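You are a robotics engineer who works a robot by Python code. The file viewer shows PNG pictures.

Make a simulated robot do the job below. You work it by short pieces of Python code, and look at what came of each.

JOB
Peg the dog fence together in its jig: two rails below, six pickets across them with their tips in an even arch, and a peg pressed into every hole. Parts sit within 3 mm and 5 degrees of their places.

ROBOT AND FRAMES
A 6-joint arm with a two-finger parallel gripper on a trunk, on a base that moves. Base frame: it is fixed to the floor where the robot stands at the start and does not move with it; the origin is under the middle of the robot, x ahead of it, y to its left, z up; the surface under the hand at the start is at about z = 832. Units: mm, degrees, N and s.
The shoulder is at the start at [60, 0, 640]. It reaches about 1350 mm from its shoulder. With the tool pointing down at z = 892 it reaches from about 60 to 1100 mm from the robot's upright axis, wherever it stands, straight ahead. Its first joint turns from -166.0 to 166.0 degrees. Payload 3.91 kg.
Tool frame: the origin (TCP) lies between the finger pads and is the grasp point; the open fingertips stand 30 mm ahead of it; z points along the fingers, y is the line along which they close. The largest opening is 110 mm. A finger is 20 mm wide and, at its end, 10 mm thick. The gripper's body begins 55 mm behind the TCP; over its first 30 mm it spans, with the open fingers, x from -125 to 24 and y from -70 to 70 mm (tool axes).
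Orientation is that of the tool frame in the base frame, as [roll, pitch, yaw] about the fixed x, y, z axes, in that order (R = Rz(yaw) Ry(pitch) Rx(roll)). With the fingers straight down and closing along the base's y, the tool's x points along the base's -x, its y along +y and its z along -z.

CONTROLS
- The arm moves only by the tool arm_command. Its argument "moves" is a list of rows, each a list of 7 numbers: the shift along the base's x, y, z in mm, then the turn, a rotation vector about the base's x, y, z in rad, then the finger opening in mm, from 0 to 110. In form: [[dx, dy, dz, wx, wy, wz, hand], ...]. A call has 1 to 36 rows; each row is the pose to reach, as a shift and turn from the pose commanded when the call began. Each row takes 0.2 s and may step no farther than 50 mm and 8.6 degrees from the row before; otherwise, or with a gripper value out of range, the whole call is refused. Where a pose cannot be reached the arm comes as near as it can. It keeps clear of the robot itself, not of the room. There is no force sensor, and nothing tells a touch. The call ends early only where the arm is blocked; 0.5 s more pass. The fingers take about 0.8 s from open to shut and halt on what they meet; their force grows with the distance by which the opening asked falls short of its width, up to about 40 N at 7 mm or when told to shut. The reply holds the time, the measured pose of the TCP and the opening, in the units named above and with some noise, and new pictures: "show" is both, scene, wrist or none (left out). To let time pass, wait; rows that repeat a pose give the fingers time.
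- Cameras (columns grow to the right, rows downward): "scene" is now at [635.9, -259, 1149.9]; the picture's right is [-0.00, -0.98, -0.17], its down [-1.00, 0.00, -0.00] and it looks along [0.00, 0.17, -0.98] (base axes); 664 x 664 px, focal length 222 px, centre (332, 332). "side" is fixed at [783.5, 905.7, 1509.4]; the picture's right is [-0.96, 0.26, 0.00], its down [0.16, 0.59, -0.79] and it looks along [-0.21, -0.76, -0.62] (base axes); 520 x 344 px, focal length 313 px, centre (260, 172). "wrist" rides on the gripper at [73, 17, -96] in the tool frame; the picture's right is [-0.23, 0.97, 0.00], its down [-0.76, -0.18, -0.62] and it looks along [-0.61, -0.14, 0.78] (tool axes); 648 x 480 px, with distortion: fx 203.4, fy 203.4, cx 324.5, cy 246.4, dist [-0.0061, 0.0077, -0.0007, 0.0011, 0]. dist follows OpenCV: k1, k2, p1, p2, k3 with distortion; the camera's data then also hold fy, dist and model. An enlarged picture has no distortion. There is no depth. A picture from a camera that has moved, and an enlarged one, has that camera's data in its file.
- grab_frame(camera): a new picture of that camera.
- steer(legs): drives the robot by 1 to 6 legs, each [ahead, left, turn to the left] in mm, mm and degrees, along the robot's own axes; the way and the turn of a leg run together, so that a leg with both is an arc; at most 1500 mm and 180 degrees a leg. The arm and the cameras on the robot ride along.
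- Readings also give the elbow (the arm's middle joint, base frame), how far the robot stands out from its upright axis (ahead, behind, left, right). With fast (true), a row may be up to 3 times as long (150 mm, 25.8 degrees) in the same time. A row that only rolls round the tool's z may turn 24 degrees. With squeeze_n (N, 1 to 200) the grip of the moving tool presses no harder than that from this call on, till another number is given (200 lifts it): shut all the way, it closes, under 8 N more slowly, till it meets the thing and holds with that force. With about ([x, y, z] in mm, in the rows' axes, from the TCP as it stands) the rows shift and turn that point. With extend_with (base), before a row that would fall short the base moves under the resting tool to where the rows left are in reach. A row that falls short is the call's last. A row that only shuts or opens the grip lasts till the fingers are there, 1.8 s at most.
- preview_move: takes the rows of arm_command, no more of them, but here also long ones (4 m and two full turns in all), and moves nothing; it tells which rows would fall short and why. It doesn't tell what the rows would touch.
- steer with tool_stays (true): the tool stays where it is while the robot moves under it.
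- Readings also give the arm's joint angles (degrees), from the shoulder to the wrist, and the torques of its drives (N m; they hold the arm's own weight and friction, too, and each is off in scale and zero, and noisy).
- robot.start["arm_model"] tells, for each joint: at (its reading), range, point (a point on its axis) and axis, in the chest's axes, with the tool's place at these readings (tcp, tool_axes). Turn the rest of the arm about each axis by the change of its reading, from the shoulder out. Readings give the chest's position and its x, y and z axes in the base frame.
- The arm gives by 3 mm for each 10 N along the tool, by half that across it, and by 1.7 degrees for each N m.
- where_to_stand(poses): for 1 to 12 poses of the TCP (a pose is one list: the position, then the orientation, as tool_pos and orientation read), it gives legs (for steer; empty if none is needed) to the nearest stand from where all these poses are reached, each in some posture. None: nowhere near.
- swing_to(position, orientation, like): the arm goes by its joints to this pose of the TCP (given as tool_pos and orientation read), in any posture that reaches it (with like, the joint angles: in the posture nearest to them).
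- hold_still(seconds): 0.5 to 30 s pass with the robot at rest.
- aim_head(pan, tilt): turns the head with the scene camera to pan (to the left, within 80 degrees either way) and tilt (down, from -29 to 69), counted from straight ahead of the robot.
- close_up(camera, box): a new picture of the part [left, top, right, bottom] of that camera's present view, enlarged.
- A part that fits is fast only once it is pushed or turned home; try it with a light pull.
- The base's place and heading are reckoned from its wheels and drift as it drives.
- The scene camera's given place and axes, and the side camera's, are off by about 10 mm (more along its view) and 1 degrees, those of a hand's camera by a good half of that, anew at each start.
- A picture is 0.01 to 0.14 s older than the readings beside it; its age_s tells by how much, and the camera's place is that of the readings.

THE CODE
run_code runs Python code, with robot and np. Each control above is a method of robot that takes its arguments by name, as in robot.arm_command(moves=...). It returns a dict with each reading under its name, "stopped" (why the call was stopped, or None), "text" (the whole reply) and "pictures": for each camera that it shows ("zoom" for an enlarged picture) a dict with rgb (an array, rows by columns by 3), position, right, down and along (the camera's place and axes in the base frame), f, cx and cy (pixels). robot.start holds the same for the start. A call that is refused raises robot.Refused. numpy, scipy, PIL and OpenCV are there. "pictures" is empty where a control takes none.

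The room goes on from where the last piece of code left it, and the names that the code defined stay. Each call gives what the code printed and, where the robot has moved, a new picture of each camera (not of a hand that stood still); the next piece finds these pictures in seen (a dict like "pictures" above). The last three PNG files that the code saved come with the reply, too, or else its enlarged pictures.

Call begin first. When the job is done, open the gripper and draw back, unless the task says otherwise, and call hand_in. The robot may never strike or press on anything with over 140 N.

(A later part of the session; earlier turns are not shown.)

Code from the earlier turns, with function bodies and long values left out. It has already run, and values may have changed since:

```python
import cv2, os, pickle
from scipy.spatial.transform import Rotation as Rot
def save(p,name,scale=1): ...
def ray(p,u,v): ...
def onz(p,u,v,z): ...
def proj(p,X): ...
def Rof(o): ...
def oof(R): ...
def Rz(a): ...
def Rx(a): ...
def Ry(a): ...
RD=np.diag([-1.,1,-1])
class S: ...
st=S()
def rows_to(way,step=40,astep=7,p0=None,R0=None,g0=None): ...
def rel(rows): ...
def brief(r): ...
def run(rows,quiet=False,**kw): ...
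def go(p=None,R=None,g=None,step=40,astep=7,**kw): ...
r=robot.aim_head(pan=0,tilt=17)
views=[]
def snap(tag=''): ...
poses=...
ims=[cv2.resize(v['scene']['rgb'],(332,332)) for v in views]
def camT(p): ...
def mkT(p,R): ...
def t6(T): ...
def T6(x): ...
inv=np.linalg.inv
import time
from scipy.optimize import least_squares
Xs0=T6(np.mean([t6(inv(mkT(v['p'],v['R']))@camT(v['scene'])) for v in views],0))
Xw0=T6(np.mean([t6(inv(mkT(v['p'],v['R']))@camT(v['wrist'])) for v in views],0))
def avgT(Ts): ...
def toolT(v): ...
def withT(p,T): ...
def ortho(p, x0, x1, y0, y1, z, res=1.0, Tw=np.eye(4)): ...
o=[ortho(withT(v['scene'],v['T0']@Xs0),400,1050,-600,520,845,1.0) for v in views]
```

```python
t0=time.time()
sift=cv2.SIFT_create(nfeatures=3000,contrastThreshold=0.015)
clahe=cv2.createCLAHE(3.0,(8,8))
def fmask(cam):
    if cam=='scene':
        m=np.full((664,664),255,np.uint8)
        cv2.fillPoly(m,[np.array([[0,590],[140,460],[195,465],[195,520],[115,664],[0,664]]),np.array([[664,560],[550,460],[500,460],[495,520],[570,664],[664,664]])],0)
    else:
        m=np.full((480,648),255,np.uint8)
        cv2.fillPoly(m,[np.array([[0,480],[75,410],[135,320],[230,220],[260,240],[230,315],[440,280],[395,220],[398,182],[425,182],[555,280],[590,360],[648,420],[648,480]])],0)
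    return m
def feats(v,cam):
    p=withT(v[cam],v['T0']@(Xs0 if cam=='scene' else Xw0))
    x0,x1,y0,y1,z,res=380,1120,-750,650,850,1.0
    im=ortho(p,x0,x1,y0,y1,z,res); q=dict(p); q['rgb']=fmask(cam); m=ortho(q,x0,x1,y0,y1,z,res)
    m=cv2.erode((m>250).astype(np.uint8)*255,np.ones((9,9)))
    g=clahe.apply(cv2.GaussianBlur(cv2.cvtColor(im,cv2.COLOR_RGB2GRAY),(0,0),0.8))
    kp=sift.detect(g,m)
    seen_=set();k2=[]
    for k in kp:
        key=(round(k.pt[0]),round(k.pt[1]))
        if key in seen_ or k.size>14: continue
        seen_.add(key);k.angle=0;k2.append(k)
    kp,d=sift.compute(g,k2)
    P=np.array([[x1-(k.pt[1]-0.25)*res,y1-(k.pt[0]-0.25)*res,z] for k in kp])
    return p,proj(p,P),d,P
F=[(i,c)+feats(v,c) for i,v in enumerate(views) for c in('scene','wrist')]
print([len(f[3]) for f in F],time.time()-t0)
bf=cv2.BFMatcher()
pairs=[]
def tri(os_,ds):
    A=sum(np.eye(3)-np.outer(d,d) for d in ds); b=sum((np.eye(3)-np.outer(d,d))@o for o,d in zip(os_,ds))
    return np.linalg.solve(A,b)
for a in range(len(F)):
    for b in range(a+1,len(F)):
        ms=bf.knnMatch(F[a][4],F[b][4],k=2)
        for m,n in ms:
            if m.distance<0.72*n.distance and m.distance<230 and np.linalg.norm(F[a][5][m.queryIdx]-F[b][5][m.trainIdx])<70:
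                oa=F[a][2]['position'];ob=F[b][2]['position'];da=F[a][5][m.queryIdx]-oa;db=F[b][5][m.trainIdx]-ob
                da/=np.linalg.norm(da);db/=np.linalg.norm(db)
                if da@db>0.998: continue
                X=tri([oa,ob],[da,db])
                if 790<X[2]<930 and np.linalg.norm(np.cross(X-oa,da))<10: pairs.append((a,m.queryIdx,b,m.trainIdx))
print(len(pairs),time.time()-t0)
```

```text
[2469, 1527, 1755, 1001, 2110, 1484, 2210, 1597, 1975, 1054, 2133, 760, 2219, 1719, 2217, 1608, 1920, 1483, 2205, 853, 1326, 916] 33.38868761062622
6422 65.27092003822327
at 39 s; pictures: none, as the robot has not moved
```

```python
print(os.cpu_count())
t0=time.time()
par={}
def find(x):
    while par.setdefault(x,x)!=x:
        par[x]=par[par[x]]; x=par[x]
    return x
for a,i,b,j in pairs: par[find((a,i))]=find((b,j))
tr={}
for k in list(par): tr.setdefault(find(k),[]).append(k)
tracks=[t for t in tr.values() if len(t)>=3 and len(set(a for a,_ in t))==len(t)]
print(len(tracks))
obs=[];pts=[]
for t in tracks:
    os_=[F[a][2]['position'] for a,i in t]; ds=[(F[a][5][i]-F[a][2]['position']) for a,i in t]; ds=[d/np.linalg.norm(d) for d in ds]
    X=tri(os_,ds)
    for a,i in t:
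        p=F[a][2]; o,d=ray(p,*F[a][3][i]); c=np.array([d@p['right'],d@p['down'],d@p['along']])
        obs.append((len(pts),F[a][0],0 if F[a][1]=='scene' else 1,c[0]/c[2],c[1]/c[2]))
    pts.append(X)
obs=np.array(obs);pts=np.array(pts); nv=len(views)
def BA(obs,pts,iters=12):
    pi=obs[:,0].astype(int);vi=obs[:,1].astype(int);ci=obs[:,2].astype(int);xy=obs[:,3:5];fo=np.array([222.5,203.4])[ci]
    n=12+6*nv; x=np.zeros(n); P=pts.copy()
    sig=np.r_[[10,10,10,1.5,1.5,1.5],[6,6,6,1,1,1],np.tile([.45,.45,.45,.07,.07,.07],nv)]
    def cams(x):
        X=[Xs0@T6(x[:6]),Xw0@T6(x[6:12])]
        return np.array([[inv(views[i]['T0']@T6(x[12+6*i:18+6*i])@X[c]) for c in(0,1)] for i in range(nv)])
    def res(C,P):
        M=C[vi,ci]; c=np.einsum('nij,nj->ni',M[:,:3,:3],P[pi])+M[:,:3,3]
        return (c[:,:2]/c[:,2:]-xy)*fo[:,None]
    for it in range(iters):
        C=cams(x); r=res(C,P); e=np.linalg.norm(r,axis=1); s=max(0.35,3*0.6**it)
        w=1/(1+(e/s)**2)/0.3**2
        Jc=np.stack([(res(cams(x+np.eye(n)[k]*1e-3),P)-r)/1e-3 for k in range(n)],2)
        Jp=np.stack([(res(C,P+np.eye(3)[k]*1e-3)-r)/1e-3 for k in range(3)],2)
        U=np.einsum('n,nai,naj->ij',w,Jc,Jc,optimize=True)+np.diag(1/sig**2); gc=np.einsum('n,nai,na->i',w,Jc,r)+x/sig**2
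        V=np.zeros((len(P),3,3));np.add.at(V,pi,np.einsum('n,nai,naj->nij',w,Jp,Jp));V+=np.eye(3)*1e-4
        W=np.zeros((len(P),n,3));np.add.at(W,pi,np.einsum('n,nai,naj->nij',w,Jc,Jp))
        gp=np.zeros((len(P),3));np.add.at(gp,pi,np.einsum('n,nai,na->ni',w,Jp,r))
        Vi=inv(V);WV=W@Vi
        Sm=U-np.einsum('pia,pja->ij',WV,W,optimize=True); dx=-np.linalg.solve(Sm,gc-np.einsum('pia,pa->i',WV,gp))
        dp=-np.einsum('pab,pb->pa',Vi,gp+np.einsum('pia,i->pa',W,dx))
        x+=dx;P+=dp
    e=np.linalg.norm(res(cams(x),P),axis=1)
    print('med',np.median(e),[np.median(e[ci==c]) for c in(0,1)],'inl',(e<1).mean())
    return x,P,e,np.sqrt(np.diag(inv(Sm)))
x,P,e,sd=BA(obs,pts)
print(x[:12]);print(sd[:12]);print(x[12:].reshape(-1,6))
h,b=np.histogram(P[:,2],np.arange(810,930,2)); print([(int(bb),int(hh)) for bb,hh in zip(b,h) if hh>2]); print(time.time()-t0)
```

```text
2
705
med 0.26780262735348914 [np.float64(0.2028240891574408), np.float64(0.3489950280902813)] inl 0.8344980940279543
[-5.355  4.727 -1.491 -0.615  0.113  0.459  3.137 -2.882  6.1    0.565  0.072  0.686]
[0.215 0.447 1.438 0.032 0.03  0.044 0.229 0.962 1.175 0.034 0.036 0.04 ]
[[-0.12   0.044 -0.422  0.009 -0.004  0.017]
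 [ 0.315 -0.097  0.319 -0.045  0.043 -0.004]
 [ 0.073 -0.086  0.15  -0.042 -0.051  0.038]
 [ 0.068  0.261  0.087 -0.007 -0.031 -0.005]
 [-0.14   0.086 -0.218  0.003  0.022 -0.017]
 [-0.081 -0.196 -0.176 -0.001 -0.012  0.007]
 [ 0.079  0.222  0.037 -0.001  0.033 -0.007]
 [ 0.192 -0.277  0.36   0.06   0.01  -0.01 ]
 [-0.072  0.231  0.209  0.015 -0.048 -0.028]
 [-0.126  0.001 -0.372  0.012  0.035 -0.022]
 [-0.193 -0.162  0.056 -0.004  0.004  0.034]]
[(812, 3), (814, 11), (816, 59), (818, 169), (820, 42), (822, 15), (824, 7), (826, 7), (828, 27), (830, 64), (832, 13), (834, 8), (836, 8), (838, 16), (840, 55), (842, 40), (844, 19), (846, 5), (850, 3), (852, 6), (854, 7), (856, 5), (858, 9), (860, 43), (862, 26), (866, 4), (868, 11), (870, 4), (872, 6)]
2.7366466522216797
at 39 s; pictures: none, as the robot has not moved
```

```python
poses=[([650,150,1060],8,35,0),([640,380,1080],8,-30,0),([600,330,1040],8,0,-15),([760,330,1040],8,0,15),([620,-100,1030],8,0,-35),([760,-100,1030],8,0,25),([650,-330,1020],8,-35,0),([620,-500,1000],8,0,0),([650,-450,1030],8,30,0),([680,-100,1100],8,0,0)]
n0=len(views)
for p,y,rx,ry in poses:
    go(p,Rz(y)@Rx(rx)@Ry(ry)@RD)
    v=snap('cal'); v['T0']=toolT(v)
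ims=[cv2.resize(v['scene']['rgb'],(332,332)) for v in views[n0:]]
while len(ims)%4: ims.append(ims[0]*0)
save(np.vstack([np.hstack(ims[i:i+4]) for i in range(0,len(ims),4)]),'mos.png')
save(np.hstack([views[n0]['scene']['rgb'],views[n0+1]['scene']['rgb']]),'two.png')
```

```text
t=41.1 pos [649.3, 149.8, 1059.7] ori [145.2, 0.0, -172.1] gap 109.8 J [-3.3, 0.7, 0.0, 94.2, 34.6, 88.5, -6.7] T [0.27, -34.15, 2.39, -28.22, 0.23, 0.37, 0.03] stop None
t=44.8 pos [638.4, 381.2, 1080.9] ori [-150.2, 0.1, -172.0] gap 109.8 J [-40.5, 14.3, 0.0, 74.4, -26.0, 106.3, 28.6] T [-0.16, -52.71, 1.98, -27.45, -1.03, 0.39, 0.06] stop None
t=46.9 pos [598.7, 329.8, 1040.5] ori [-179.7, 15.2, -172.0] gap 109.8 J [-33.7, -1.5, 0.0, 95.6, -7.1, 72.2, 27.0] T [0.03, -33.11, 2.31, -28.63, -0.53, -0.31, 0.08] stop None
t=49.1 pos [758.7, 330.9, 1039.6] ori [-179.9, -15.1, -171.8] gap 109.8 J [-24.3, 23.0, 0.0, 64.0, 4.2, 107.2, 16.9] T [-0.5, -64.22, 2.17, -27.93, -0.4, 0.58, 0.05] stop None
t=53.2 pos [620.1, -99.5, 1030.6] ori [180.0, 34.8, -172.3] gap 109.8 J [14.6, -13.3, 0.0, 111.0, 16.4, 50.7, -29.2] T [-0.49, -16.39, 2.17, -29.31, -0.12, -0.66, 0.08] stop None
t=56.3 pos [758.9, -99.0, 1031.2] ori [179.8, -25.1, -172.1] gap 109.8 J [6.4, 18.9, 0.0, 72.3, -6.3, 112.8, -15.4] T [-0.33, -58.63, 2.64, -28.18, -0.52, 0.83, 0.08] stop None
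t=58.7 pos [647.8, -328.8, 1019.0] ori [-145.1, 0.1, -172.1] gap 109.8 J [20.4, 1.3, 0.0, 97.8, -33.4, 66.4, -18.5] T [0.07, -36.54, 2.43, -28.81, -0.88, -0.09, 0.15] stop None
t=60.7 pos [617.5, -500.5, 1000.8] ori [179.9, 0.1, -172.0] gap 109.8 J [42.0, 14.8, 0.0, 79.3, 0.2, 85.9, -50.1] T [-0.08, -52.69, 2.4, -28.53, -0.37, 0.22, 0.12] stop None
t=62.8 pos [648.2, -450.8, 1030.3] ori [150.1, -0.1, -171.9] gap 109.8 J [42.4, 21.8, 0.0, 68.8, 19.7, 111.8, -46.9] T [0.06, -61.33, 2.64, -27.87, 0.07, 0.75, 0.03] stop None
t=65.6 pos [677.5, -99.9, 1100.2] ori [-179.8, 0.2, -171.9] gap 109.8 J [9.2, 3.0, 0.0, 83.6, 0.0, 93.1, -17.2] T [0.1, -38.14, 2.24, -28.02, -0.35, 0.1, 0.03] stop None
at 66 s; pictures: scene, wrist, side, mos.png, two.png
```

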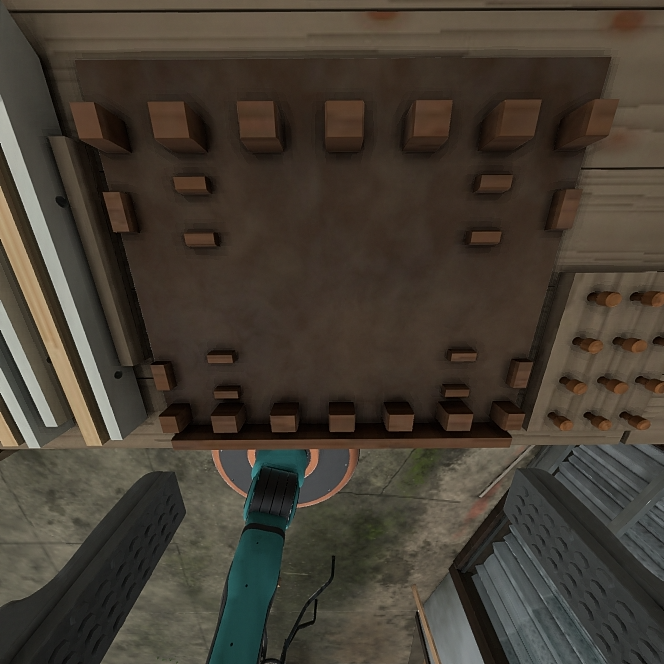

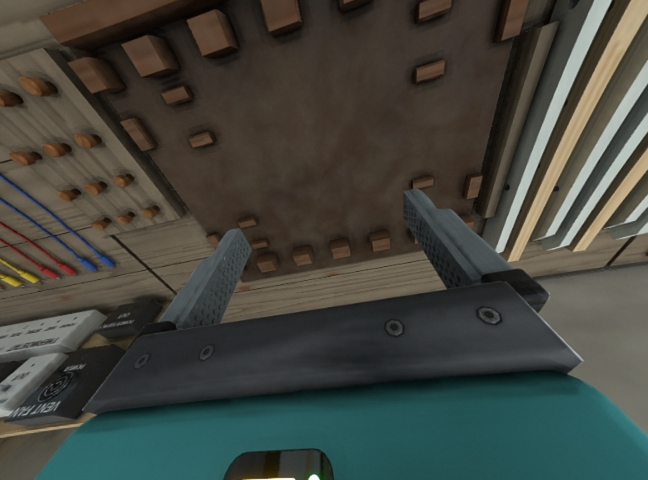

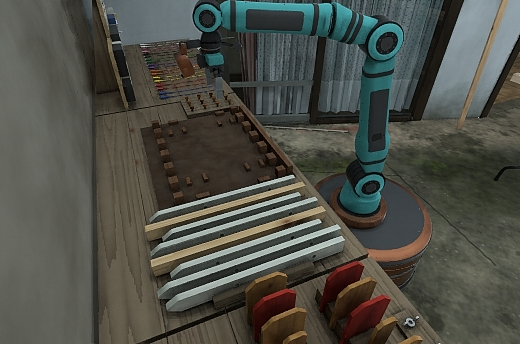

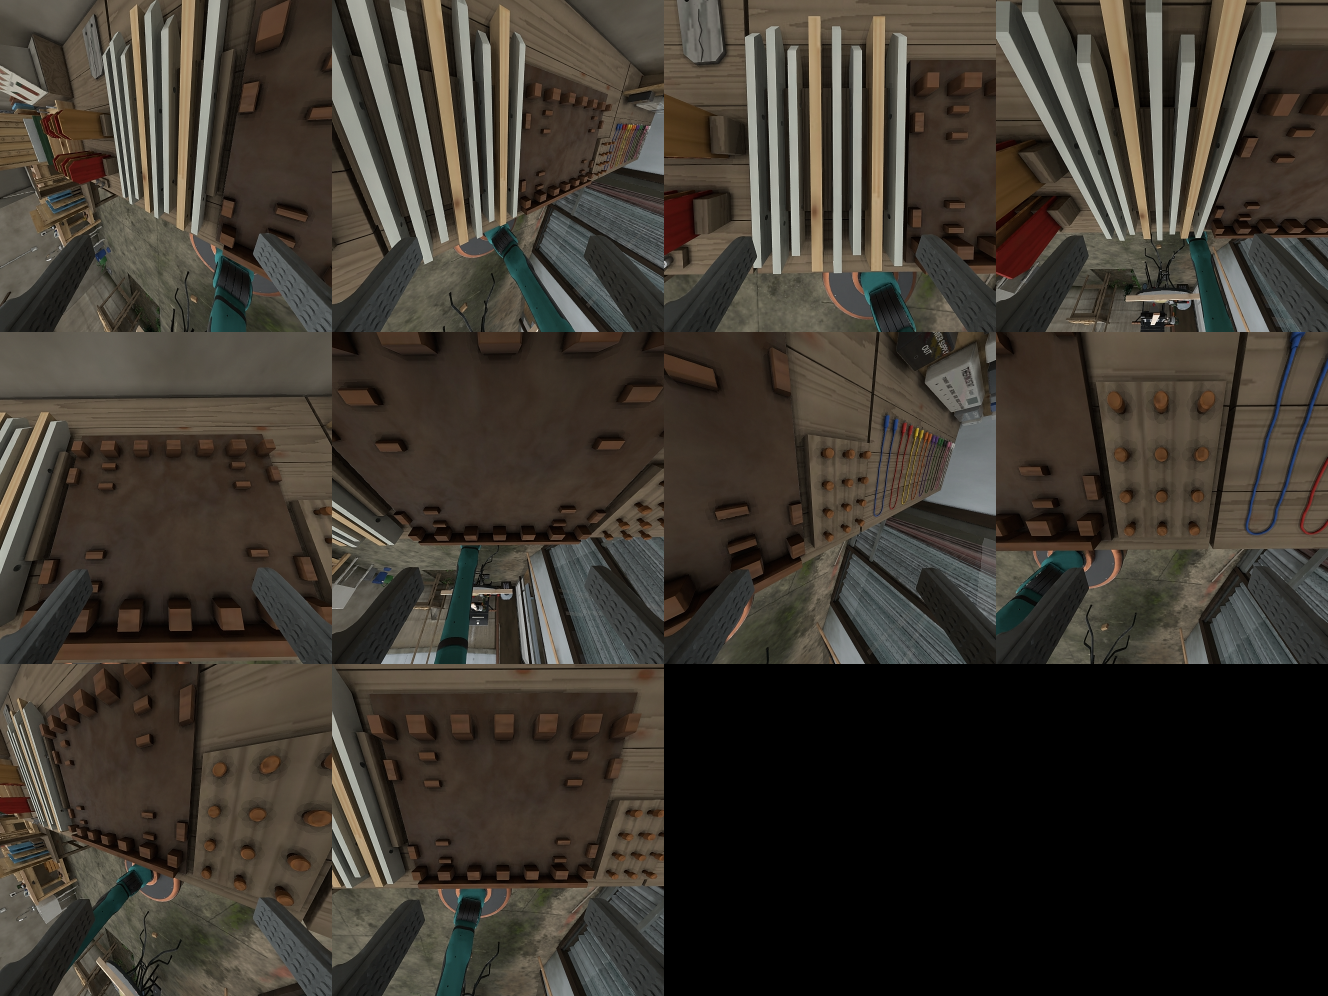

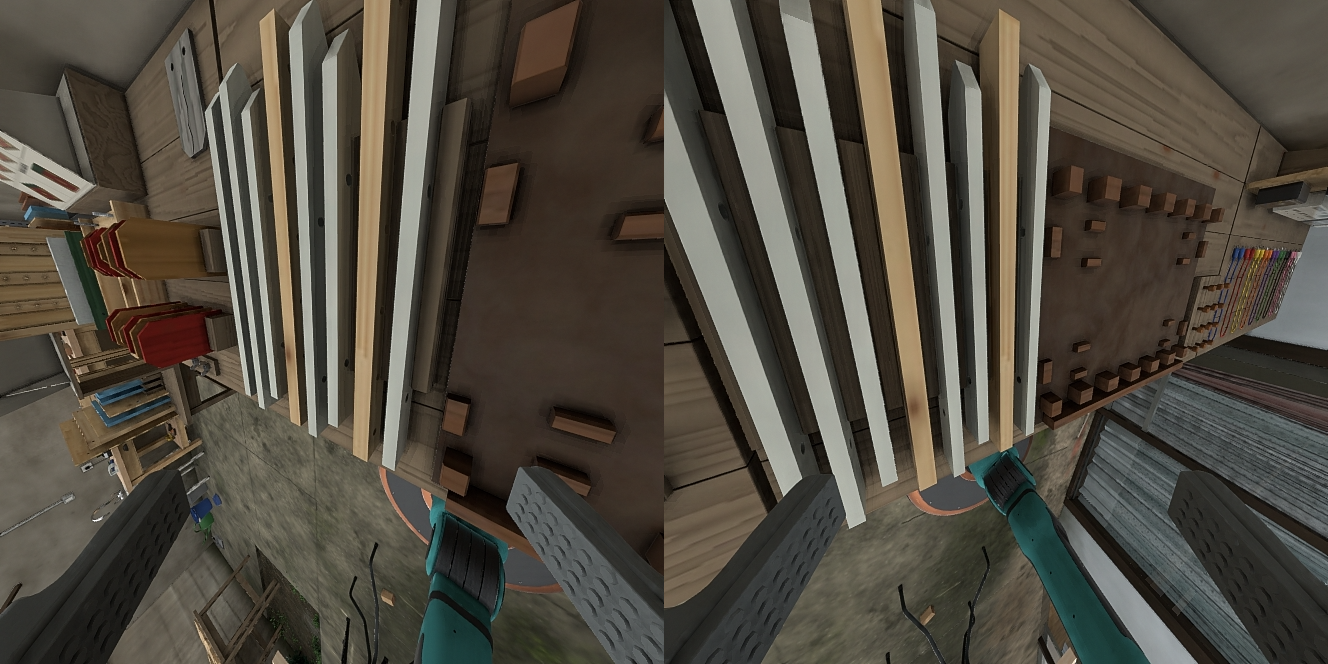

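```python
t0=time.time()
nF=len(F)
F+=[(i,c)+feats(v,c) for i,v in enumerate(views) if i>=n0 for c in('scene','wrist')]
from scipy.spatial import cKDTree
for b in range(nF,len(F)):
    for a in range(b):
        A=F[a][4];B=F[b][4]
        D=np.sqrt(np.maximum((A*A).sum(1)[:,None]+(B*B).sum(1)[None]-2*A@B.T,0))
        j=D.argmin(1); d1=D[np.arange(len(A)),j]; D[np.arange(len(A)),j]=1e9; d2=D.min(1)
        for i in np.where((d1<0.72*d2)&(d1<230)&(np.linalg.norm(F[a][5]-F[b][5][j],axis=1)<70))[0]:
            oa=F[a][2]['position'];ob=F[b][2]['position'];da=F[a][5][i]-oa;db=F[b][5][j[i]]-ob
            da/=np.linalg.norm(da);db/=np.linalg.norm(db)
            if da@db>0.998: continue
            X=tri([oa,ob],[da,db])
            if 790<X[2]<930 and np.linalg.norm(np.cross(X-oa,da))<10: pairs.append((a,int(i),b,int(j[i])))
print(len(pairs),time.time()-t0)
par={}
for a,i,b,j in pairs: par[find((a,i))]=find((b,j))
tr={}
for k in list(par): tr.setdefault(find(k),[]).append(k)
tracks=[t for t in tr.values() if len(t)>=3 and len(set(a for a,_ in t))==len(t)]
obs=[];pts=[]
for t in tracks:
    os_=[F[a][2]['position'] for a,i in t]; ds=[(F[a][5][i]-F[a][2]['position']) for a,i in t]; ds=[d/np.linalg.norm(d) for d in ds]
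    X=tri(os_,ds)
    for a,i in t:
        p=F[a][2]; o,d=ray(p,*F[a][3][i]); c=np.array([d@p['right'],d@p['down'],d@p['along']])
        obs.append((len(pts),F[a][0],0 if F[a][1]=='scene' else 1,c[0]/c[2],c[1]/c[2]))
    pts.append(X)
obs=np.array(obs);pts=np.array(pts); nv=len(views); print(len(pts),len(obs))
x,P,e,sd=BA(obs,pts)
print(x[:12]);print(sd[:12]);print(x[12:].reshape(-1,6).std(0))
h,b=np.histogram(P[:,2],np.arange(810,930,1)); print([(int(bb),int(hh)) for bb,hh in zip(b,h) if hh>4]); print(time.time()-t0)
Xs=Xs0@T6(x[:6]);Xw=Xw0@T6(x[6:12]); print(t6(Xs),t6(Xw))
for i,v in enumerate(views): v['T']=v['T0']@T6(x[12+6*i:18+6*i]); print(v['T'][:3,3]-v['cmd'][0], t6(v['T']@inv(mkT(*v['cmd'])))[3:])
mapP=P.copy()
```

```text
19960 43.38953495025635
1594 7987
med 0.31612335532861946 [np.float64(0.2560717367054529), np.float64(0.3750745278762918)] inl 0.7999248779266308
[-5.309  4.643 -1.33  -0.63   0.127  0.414  3.784 -3.035  6.159  0.553  0.042  0.675]
[0.182 0.2   0.332 0.027 0.022 0.025 0.191 0.266 0.298 0.028 0.023 0.024]
[0.217 0.183 0.249 0.036 0.031 0.024]
[(813, 6), (814, 7), (815, 16), (816, 50), (817, 87), (818, 316), (819, 131), (820, 57), (821, 24), (822, 14), (823, 13), (824, 8), (826, 15), (827, 16), (828, 18), (829, 27), (830, 68), (831, 54), (832, 16), (833, 20), (834, 10), (835, 9), (836, 16), (837, 17), (838, 16), (839, 25), (840, 52), (841, 43), (842, 36), (843, 53), (844, 24), (845, 13), (846, 13), (847, 10), (848, 7), (849, 6), (853, 7), (854, 7), (857, 7), (858, 7), (859, 13), (860, 21), (861, 68), (862, 17), (863, 7), (866, 6), (867, 14), (868, 21), (869, 6), (871, 5), (872, 8), (875, 5)]
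55.24579071998596
[-74.064   5.466 -24.521 -13.573  13.833 -88.819] [ 71.748  20.282 -89.093 -27.354 -34.016  99.477]
[-1.559  0.88   0.128] [0.002 0.2   0.027]
[-1.13  -0.426  0.439] [0.026 0.005 0.015]
[-1.423 -0.955  0.295] [0.101 0.12  0.079]
[-1.693  0.537  0.862] [-0.018  0.058  0.117]
[-1.402 -0.052  0.632] [-0.087  0.144 -0.096]
[-1.32   1.339  0.085] [-0.073  0.209 -0.088]
[-1.67   0.282  0.849] [0.26  0.026 0.206]
[-1.991  0.301  0.037] [-0.15  -0.212 -0.096]
[-2.323  0.795  1.341] [-0.057  0.23   0.049]
[-0.676  0.865  0.391] [0.169 0.154 0.003]
[-1.544  0.091  0.275] [ 0.262  0.154 -0.095]
[-0.703 -0.028 -0.008] [-0.057  0.166 -0.022]
[-0.878  1.292  1.01 ] [ 0.254 -0.081 -0.024]
[-1.155 -0.188  0.974] [-0.188 -0.159  0.044]
[-1.177  0.459  0.379] [-0.122  0.12   0.214]
[-0.073  0.219  0.712] [ 0.034  0.315 -0.192]
[-0.781  0.774 -0.255] [ 0.167  0.119 -0.226]
[-1.909  0.919  0.694] [-0.073  0.014 -0.164]
[-2.425 -1.098  0.028] [0.103 0.096 0.016]
[-2.1   -0.247  0.181] [-0.174  0.145  0.207]
[-2.588  0.342  0.891] [ 0.051 -0.12   0.029]
at 66 s; pictures: none, as the robot has not moved
```

```python
def cam(v,c='scene',pic=None):
    return withT(v[c] if pic is None else pic, v.get('T',v['T0'])@(Xs if c=='scene' else Xw))
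TJ=mkT([700,-100,0],Rz(8.0))
def grid(im,x1,y1,res,stepmm=50):
    im=np.ascontiguousarray(im)
    H,W=im.shape[:2]
    for x in np.arange(np.floor(x1/stepmm)*stepmm,x1-H*res,-stepmm):
        r=int(round((x1-x)/res)); cv2.line(im,(0,r),(12,r),(255,255,0),1); cv2.putText(im,'%d'%x,(14,r+4),0,0.4,(255,255,0),1)
    for y in np.arange(np.floor(y1/stepmm)*stepmm,y1-W*res,-stepmm):
        c=int(round((y1-y)/res)); cv2.line(im,(c,0),(c,12),(255,255,0),1); cv2.putText(im,'%d'%y,(c-12,24),0,0.4,(255,255,0),1)
    return im
def bright(im,g=1.6): return np.clip(im.astype(float)*g,0,255).astype(np.uint8)
def medortho(vs,x0,x1,y0,y1,z,res,mean=False):
    L=[]
    for v in vs:
        p=cam(v); im=ortho(p,x0,x1,y0,y1,z,res,TJ).astype(np.float32); q=dict(p);q['rgb']=fmask('scene'); m=ortho(q,x0,x1,y0,y1,z,res,TJ)
        im[m<250]=np.nan; L.append(im)
    import warnings
    with warnings.catch_warnings():
        warnings.simplefilter('ignore')
        return np.nan_to_num((np.nanmean if mean else np.nanmedian)(np.array(L),0)).astype(np.uint8)
save(grid(bright(ortho(cam(views[-1]),-250,280,-330,330,868,0.5,TJ)),280,330,0.5),'a.png')
save(grid(bright(medortho([views[i] for i in(2,3,4,5,6,8,9,10,15,20)],-250,280,-330,330,868,0.5)),280,330,0.5),'b.png')
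```

```text
at 66 s; pictures: a.png, b.png
```

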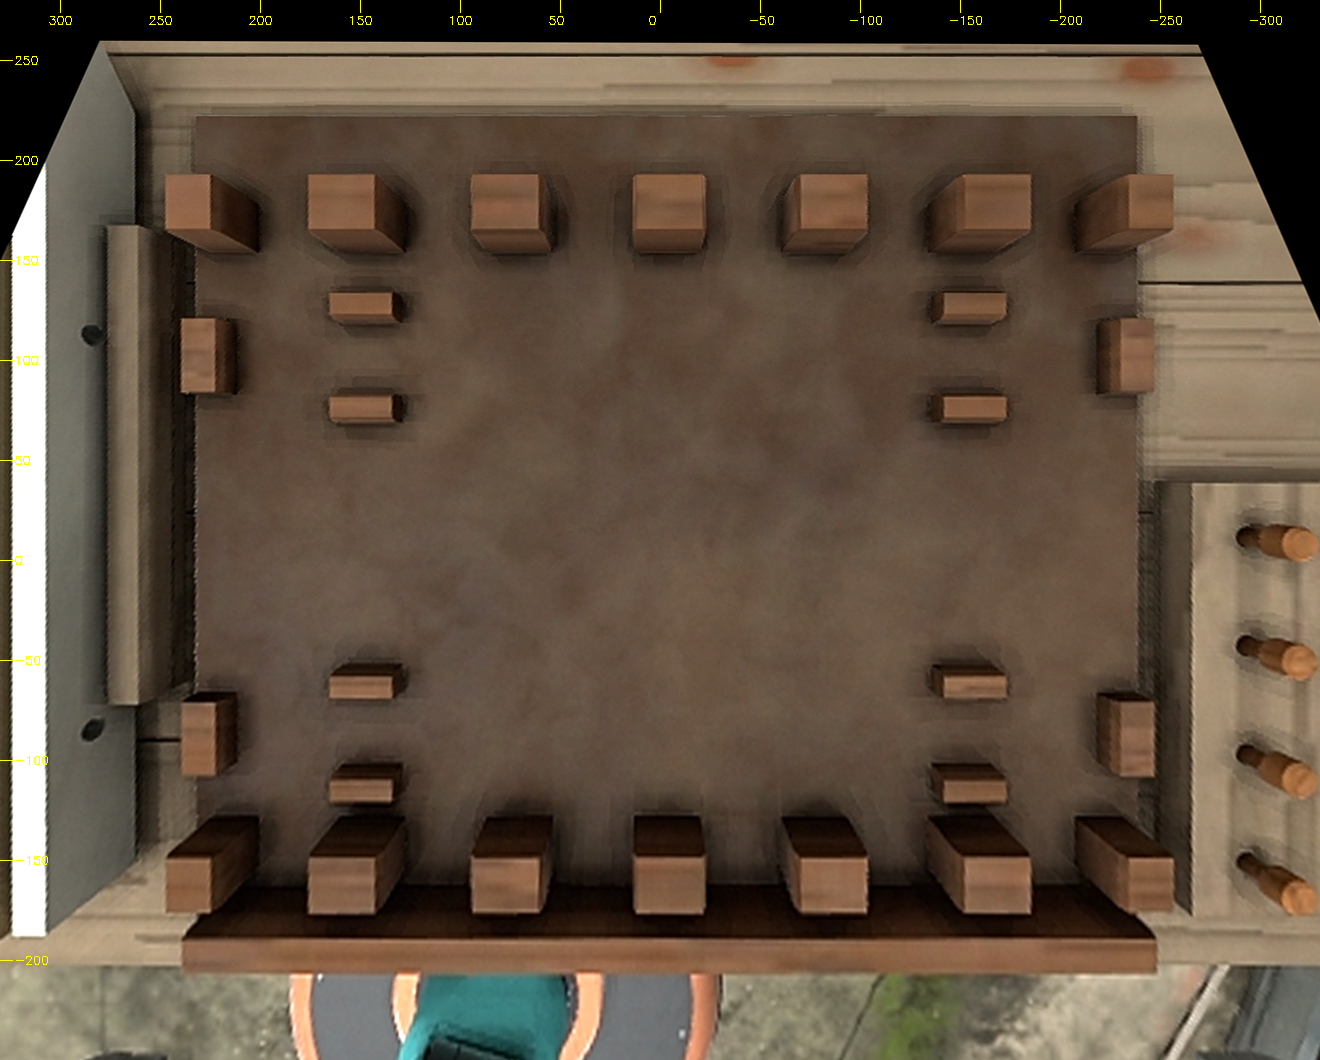

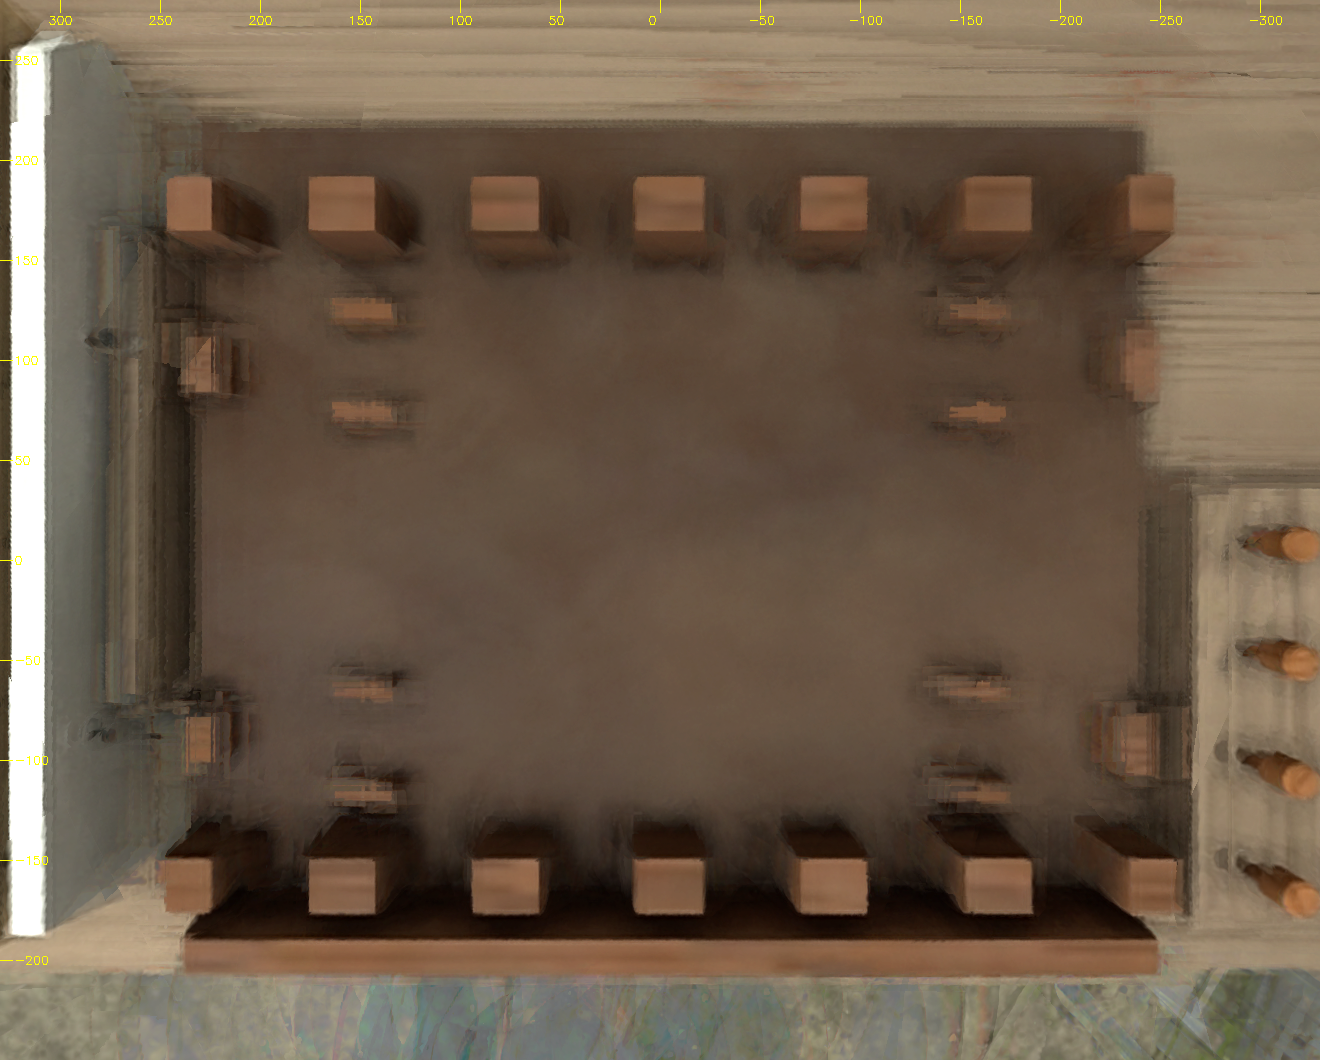

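```python
from scipy.ndimage import map_coordinates
def W(P,T=None):
    T=TJ if T is None else T
    return np.asarray(P,float)@T[:3,:3].T+T[:3,3]
def toJ(P): return W(P,inv(TJ))
def prep(p):
    if 'sm' not in p: p['sm']=cv2.GaussianBlur(np.sqrt(p['rgb'].astype(np.float32))*16,(0,0),0.7)
    return p['sm']
FM={c:cv2.erode(fmask(c),np.ones((5,5))) for c in('scene','wrist')}
def edge_search(p,P,D,rng_mm,mask=None,minpx=1.5,maxpx=25,thr=2.5):
    uv=proj(p,P); uv2=proj(p,P+D*0.5); t=uv2-uv; t/=np.linalg.norm(t,axis=1)[:,None]+1e-9; n=np.stack([-t[:,1],t[:,0]],1)
    dep=(P-p['position'])@p['along']; H,Wd=p['rgb'].shape[:2]
    ok=(dep>15)&(uv[:,0]>4)&(uv[:,0]<Wd-4)&(uv[:,1]>4)&(uv[:,1]<H-4)
    if mask is not None: ok&=mask[np.clip(uv[:,1].astype(int),0,H-1),np.clip(uv[:,0].astype(int),0,Wd-1)]>0
    rp=np.clip(rng_mm*p['f']/np.maximum(dep,15),minpx,maxpx); R=np.ceil(rp[ok].max()) if ok.any() else 2
    s=np.arange(-R-1,R+1.01,0.25); im=prep(p); prof=0
    for a in(-1,0,1):
        q=uv[:,None,:]+s[None,:,None]*n[:,None,:]+a*t[:,None,:]-0.5
        q=np.clip(q,-5,2000).astype(np.float32)
        prof=prof+cv2.remap(im,q[...,0],q[...,1],cv2.INTER_CUBIC)/3
    g=np.linalg.norm(prof[:,4:]-prof[:,:-4],axis=2); s=s[2:-2]
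    gm=np.where(np.abs(s)[None]<=rp[:,None],g*np.exp(-0.5*(s[None]/rp[:,None])**2),0); k=np.clip(gm.argmax(1),1,len(s)-2); i=np.arange(len(P))
    for _ in range(3):
        k=np.clip(k+np.where(g[i,k+1]>g[i,k],1,np.where(g[i,k-1]>g[i,k],-1,0)),1,len(s)-2)
    a,b,c=g[i,k-1],g[i,k],g[i,k+1]; ok&=(b>=a)&(b>=c)&(b>thr)
    off=s[k]+0.25*0.5*(a-c)/np.minimum(a-2*b+c,-1e-6)
    return ok,uv+off[:,None]*n,n,dep
def fit_edges(model,x0,cams_,rngs=(4,2.5,1.5,1),sig=None,masks=None,vis=None,verbose=False,thr=2.5):
    x=np.array(x0,float); x0=x.copy(); sig=np.full(len(x),30.) if sig is None else np.array(sig,float)
    for rg in rngs:
        P,D=model(x); data=[]
        for j,p in enumerate(cams_):
            ok,q,n,dep=edge_search(p,P,D,rg,None if masks is None else masks[j],thr=thr)
            if vis is not None: ok&=vis(p,P,x)
            if ok.sum(): data.append((p,ok,q[ok],n[ok],dep[ok]))
        def f(x):
            P,D=model(x)
            return np.concatenate([((proj(p,P[ok])-q)*n).sum(1)/np.sqrt(0.3**2+(0.12*p['f']/dep)**2) for p,ok,q,n,dep in data]+[(x-x0)/sig*3])
        sol=least_squares(f,x,loss='cauchy',f_scale=max(1,rg),diff_step=None,x_scale=1.0,max_nfev=15); x=sol.x
    r=f(x)
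    return x,len(r),np.median(np.abs(r))
def rect_edges(x0,x1,y0,y1,z,nx=6,ny=6,m=0.12):
    tx=np.linspace(m,1-m,nx);ty=np.linspace(m,1-m,ny)
    P=[[x0+(x1-x0)*t,y,z] for y in(y0,y1) for t in tx]+[[x,y0+(y1-y0)*t,z] for x in(x0,x1) for t in ty]
    D=[[1,0,0]]*(2*nx)+[[0,1,0]]*(2*ny)
    return np.array(P,float),np.array(D,float)
C=[cam(v) for v in views]; M=[FM['scene']]*len(C)
def fitbox(b,nx=6,ny=6,rngs=(4,2.5,1.5,1)):
    def model(x):
        P,D=rect_edges(*x,nx,ny); return W(P),D@TJ[:3,:3].T
    near=[p for p in C if np.linalg.norm(p['position']-W([(b[0]+b[1])/2,(b[2]+b[3])/2,b[4]]))<480]
    return fit_edges(model,b,near,masks=M,rngs=rngs)
tall=[]
for xr in[(164.5,192.5),(-176.5,-148.5)]:
    for yr in[(224,247),(142,176),(61,94.5),(-22.5,13.5),(-103.5,-70),(-185.5,-152),(-257,-234.5)]:
        o=fitbox([*xr,*yr,868.5],rngs=(2,1.5,1)); tall.append(o[0]); print(o)
print('bar',fitbox([-207,-189,-249,238,868.5],4,40))
# low blocks: first guess from the last view on z=843
p=cam(views[20])
def re(xy,z):
    o=p['position']; X=W([xy[0],xy[1],868]); return toJ(o+(X-o)*(z-o[2])/(X[2]-o[2]))
low=[]
for (xa,xb,ya,yb,z) in [(126,134,134,165,843),(74,82,134,165,843),(126,134,-173,-142,843),(74,82,-173,-142,843),(-69,-60,134,165,843),(-121,-112,134,165,843),(-69,-60,-173,-142,843),(-121,-112,-173,-142,843),(84,121,222,239,848),(-107,-71,222,239,848),(84,121,-247,-230,848),(-107,-71,-247,-230,848)]:
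    a=re((xa,ya),z);b=re((xb,yb),z); o=fitbox([a[0],b[0],a[1],b[1],z]); low.append(o[0]); print(o)
```

```text
(array([165.999, 193.497, 226.262, 249.168, 866.038]), 211, np.float64(1.6169555820282904))
(array([168.431, 196.437, 146.284, 180.213, 861.784]), 321, np.float64(0.4355721220739993))
(array([168.439, 196.447,  62.196,  96.3  , 861.845]), 301, np.float64(0.6196697759948941))
(array([168.432, 196.458, -22.186,  11.961, 861.849]), 260, np.float64(0.6706611677385168))
(array([ 168.704,  196.511, -105.875,  -72.02 ,  861.699]), 275, np.float64(0.4727465869605975))
(array([ 168.435,  196.424, -189.855, -156.027,  861.869]), 231, np.float64(0.3730601881375514))
(array([ 168.778,  196.56 , -262.965, -240.148,  861.651]), 219, np.float64(0.5278707769963503))
(array([-179.477, -151.332,  227.183,  251.179,  864.453]), 238, np.float64(1.3012390321608547))
(array([-182.222, -153.549,  146.092,  180.514,  861.746]), 328, np.float64(0.35628032017704736))
(array([-182.102, -153.598,   62.022,   96.524,  861.795]), 293, np.float64(0.47838440461579923))
(array([-182.605, -154.052,  -22.568,   13.495,  861.115]), 315, np.float64(0.6458017169727716))
(array([-182.121, -153.607, -106.121,  -71.961,  861.691]), 322, np.float64(0.40268756074852585))
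(array([-182.086, -153.535, -190.059, -155.919,  861.65 ]), 265, np.float64(0.4359177502077079))
(array([-178.413, -150.45 , -258.919, -234.069,  866.16 ]), 218, np.float64(1.4500430072388766))
bar (array([-213.996, -195.874, -255.241,  245.395,  860.966]), 1072, np.float64(0.47516038676221506))
(array([129.943, 141.502, 146.089, 180.266, 843.797]), 386, np.float64(0.4693893859675088))
(array([ 73.53 ,  84.766, 146.103, 180.29 , 843.764]), 400, np.float64(0.5132978967685866))
(array([ 130.139,  141.451, -190.087, -155.97 ,  843.675]), 290, np.float64(0.42574100469327314))
(array([  73.485,   84.961, -190.077, -155.917,  843.676]), 313, np.float64(0.4587409770132185))
(array([-80.306, -68.595, 146.001, 180.242, 843.696]), 411, np.float64(0.4854131204141457))
(array([-137.016, -125.129,  146.033,  180.346,  843.716]), 344, np.float64(0.4127863694525028))
(array([ -80.585,  -68.661, -190.058, -155.858,  843.575]), 357, np.float64(0.4717586001969736))
(array([-137.135, -125.411, -190.021, -155.797,  843.517]), 304, np.float64(0.416276134034147))
(array([ 87.225, 127.415, 242.748, 261.49 , 843.797]), 304, np.float64(0.46135585471434587))
(array([-122.829,  -82.522,  242.629,  261.353,  843.757]), 339, np.float64(0.39653434259046577))
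(array([  87.475,  127.462, -271.028, -252.521,  843.603]), 243, np.float64(0.6352958665457471))
(array([-122.817,  -82.604, -271.204, -252.586,  843.65 ]), 307, np.float64(0.4310473858384599))
at 66 s; pictures: none, as the robot has not moved
```

```python
TJ=mkT(W([2.35,-4.9,0]),Rz(8.0)); print(TJ)
save(grid(bright(ortho(cam(views[13]),-250,320,230,640,864,0.5,TJ),1.2),320,640,0.5),'a.png')
save(grid(bright(medortho([views[i] for i in(0,1,2,11,12,13,14)],-250,320,230,640,864,0.5),1.2),320,640,0.5),'b.png')
save(grid(bright(medortho([views[i] for i in(6,7,8,17,18,19)],-240,70,-520,-240,870,0.33),1.5),70,-240,0.33),'c.png')
```

```text
[[   0.99    -0.139    0.     703.009]
 [   0.139    0.99     0.    -104.525]
 [   0.       0.       1.       0.   ]
 [   0.       0.       0.       1.   ]]
at 66 s; pictures: a.png, b.png, c.png
```

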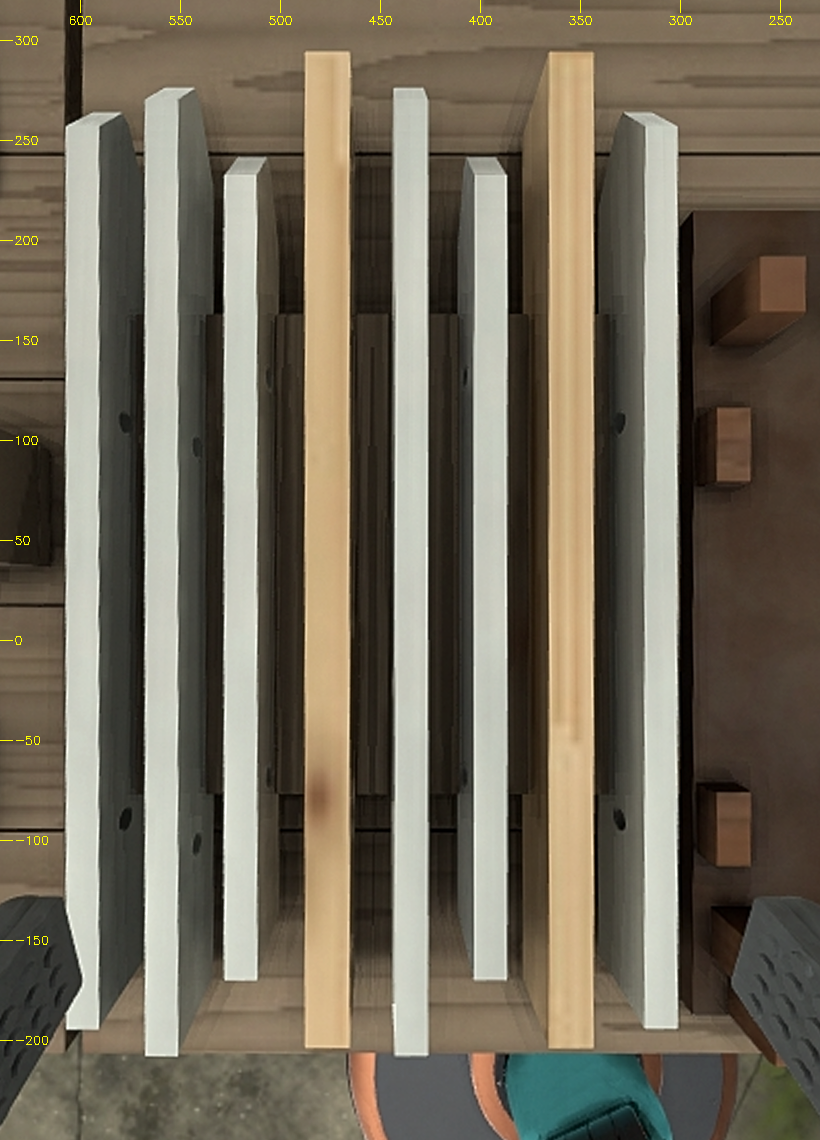

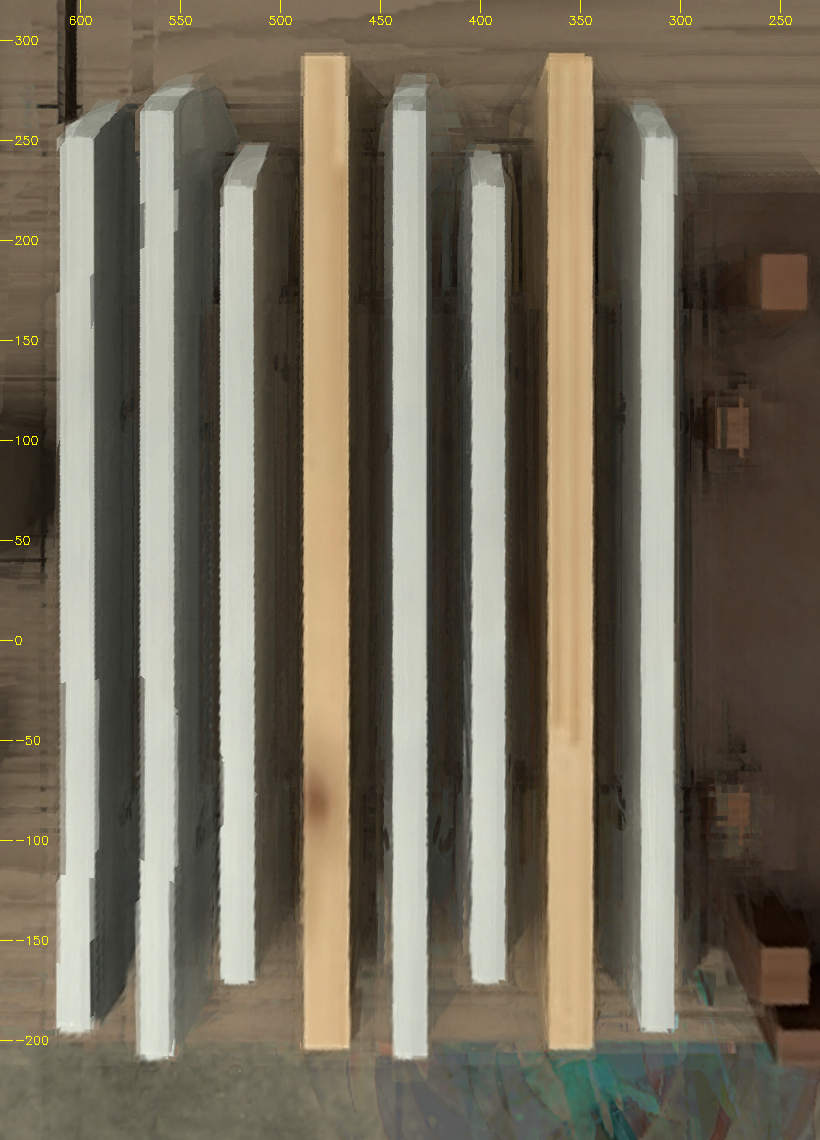

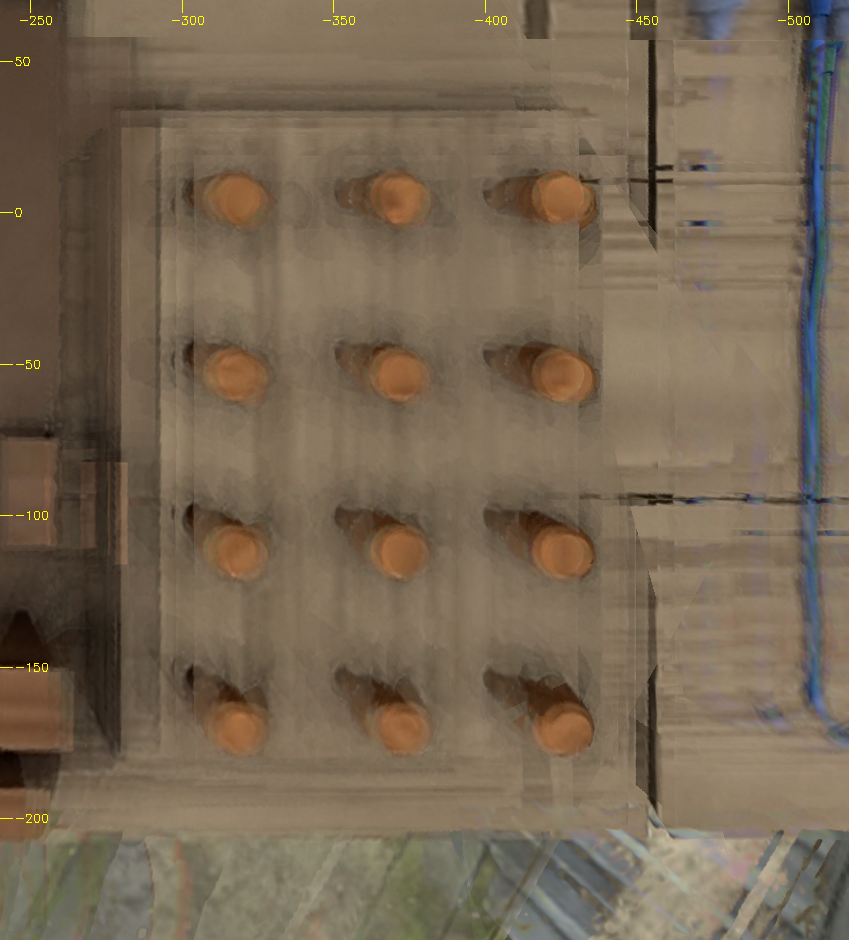

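```python
init={'mid1':(-194,255,302,319),'rail1':(-204,293,343,366),'short1':(-171,230,387,404),'long1':(-208,266,426,443),'rail2':(-204,293,465,488),'short2':(-171,230,513,529),'long2':(-208,266,553,569),'mid2':(-195,253,592,609)}
rack={}
for k,b in init.items():
    o=fitbox([*b,864],nx=40,ny=4,rngs=(4,3,2,1.5,1)); rack[k]=o[0]; print(k,o,'len',o[0][1]-o[0][0],'th',o[0][3]-o[0][2],'yc',(o[0][3]+o[0][2])/2)
# side view of first picket
def sideortho(p,x0,x1,z0,z1,y,res):
    xs=np.arange(x0,x1,res); zs=np.arange(z1,z0,-res); Z,X=np.meshgrid(zs,xs,indexing='ij')
    uv=(proj(p,W(np.stack([X.ravel(),np.full(X.size,y),Z.ravel()],1)))-0.5).reshape(X.shape+(2,)).astype(np.float32)
    im=bright(cv2.remap(p['rgb'],uv[...,0],uv[...,1],cv2.INTER_CUBIC))
    for x in range(-200,301,50): cv2.line(im,(int((x-x0)/res),0),(int((x-x0)/res),10),(255,255,0),1); cv2.putText(im,str(x),(int((x-x0)/res)+2,12),0,0.4,(255,255,0),1)
    for z in range(820,871,10): cv2.line(im,(0,int((z1-z)/res)),(12,int((z1-z)/res)),(255,255,0),1); cv2.putText(im,str(z),(14,int((z1-z)/res)+4),0,0.4,(255,255,0),1)
    return im
save(np.vstack([sideortho(C[i],-230,320,805,880,rack['mid1'][2],0.4) for i in(2,3,15)]+[sideortho(C[i],-230,320,805,880,rack[k][2],0.4) for i,k in((3,'rail1'),(2,'rail1'),(2,'rail2'))]),'a.png')
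```

```text
mid1 (array([-194.65 ,  256.7  ,  299.815,  317.624,  863.509]), 771, np.float64(2.1896401369311067)) len 451.35006721912663 th 17.809201440949664 yc 308.7192617879777
rail1 (array([-200.324,  290.011,  344.903,  367.262,  867.721]), 851, np.float64(0.36741937964622623)) len 490.3352823481225 th 22.358616791327847 yc 356.08279444790276
short1 (array([-173.069,  232.397,  386.225,  403.582,  862.741]), 707, np.float64(2.1080719462872604)) len 405.4656667052185 th 17.35689335694434 yc 394.9033257107369
long1 (array([-203.149,  262.652,  426.566,  443.568,  869.202]), 608, np.float64(0.7980492403092218)) len 465.80082010618787 th 17.001738765991036 yc 435.06691567868336
rail2 (array([-200.611,  290.282,  465.15 ,  487.566,  867.469]), 608, np.float64(0.5953899284290147)) len 490.8934676326702 th 22.415863515035028 yc 476.35820242390855
short2 (array([-162.857,  224.753,  509.277,  525.63 ,  872.494]), 607, np.float64(0.5305233735286289)) len 387.6099069182875 th 16.353309030047626 yc 517.4538343978497
long2 (array([-199.77 ,  261.58 ,  547.585,  563.938,  872.29 ]), 570, np.float64(0.7225674391589026)) len 461.35022291934786 th 16.352634070088698 yc 555.7613120804148
mid2 (array([-187.185,  248.589,  585.661,  602.151,  872.181]), 490, np.float64(0.6728971681625359)) len 435.77425876794325 th 16.489329792594276 yc 593.9060439829211
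at 66 s; pictures: a.png
```

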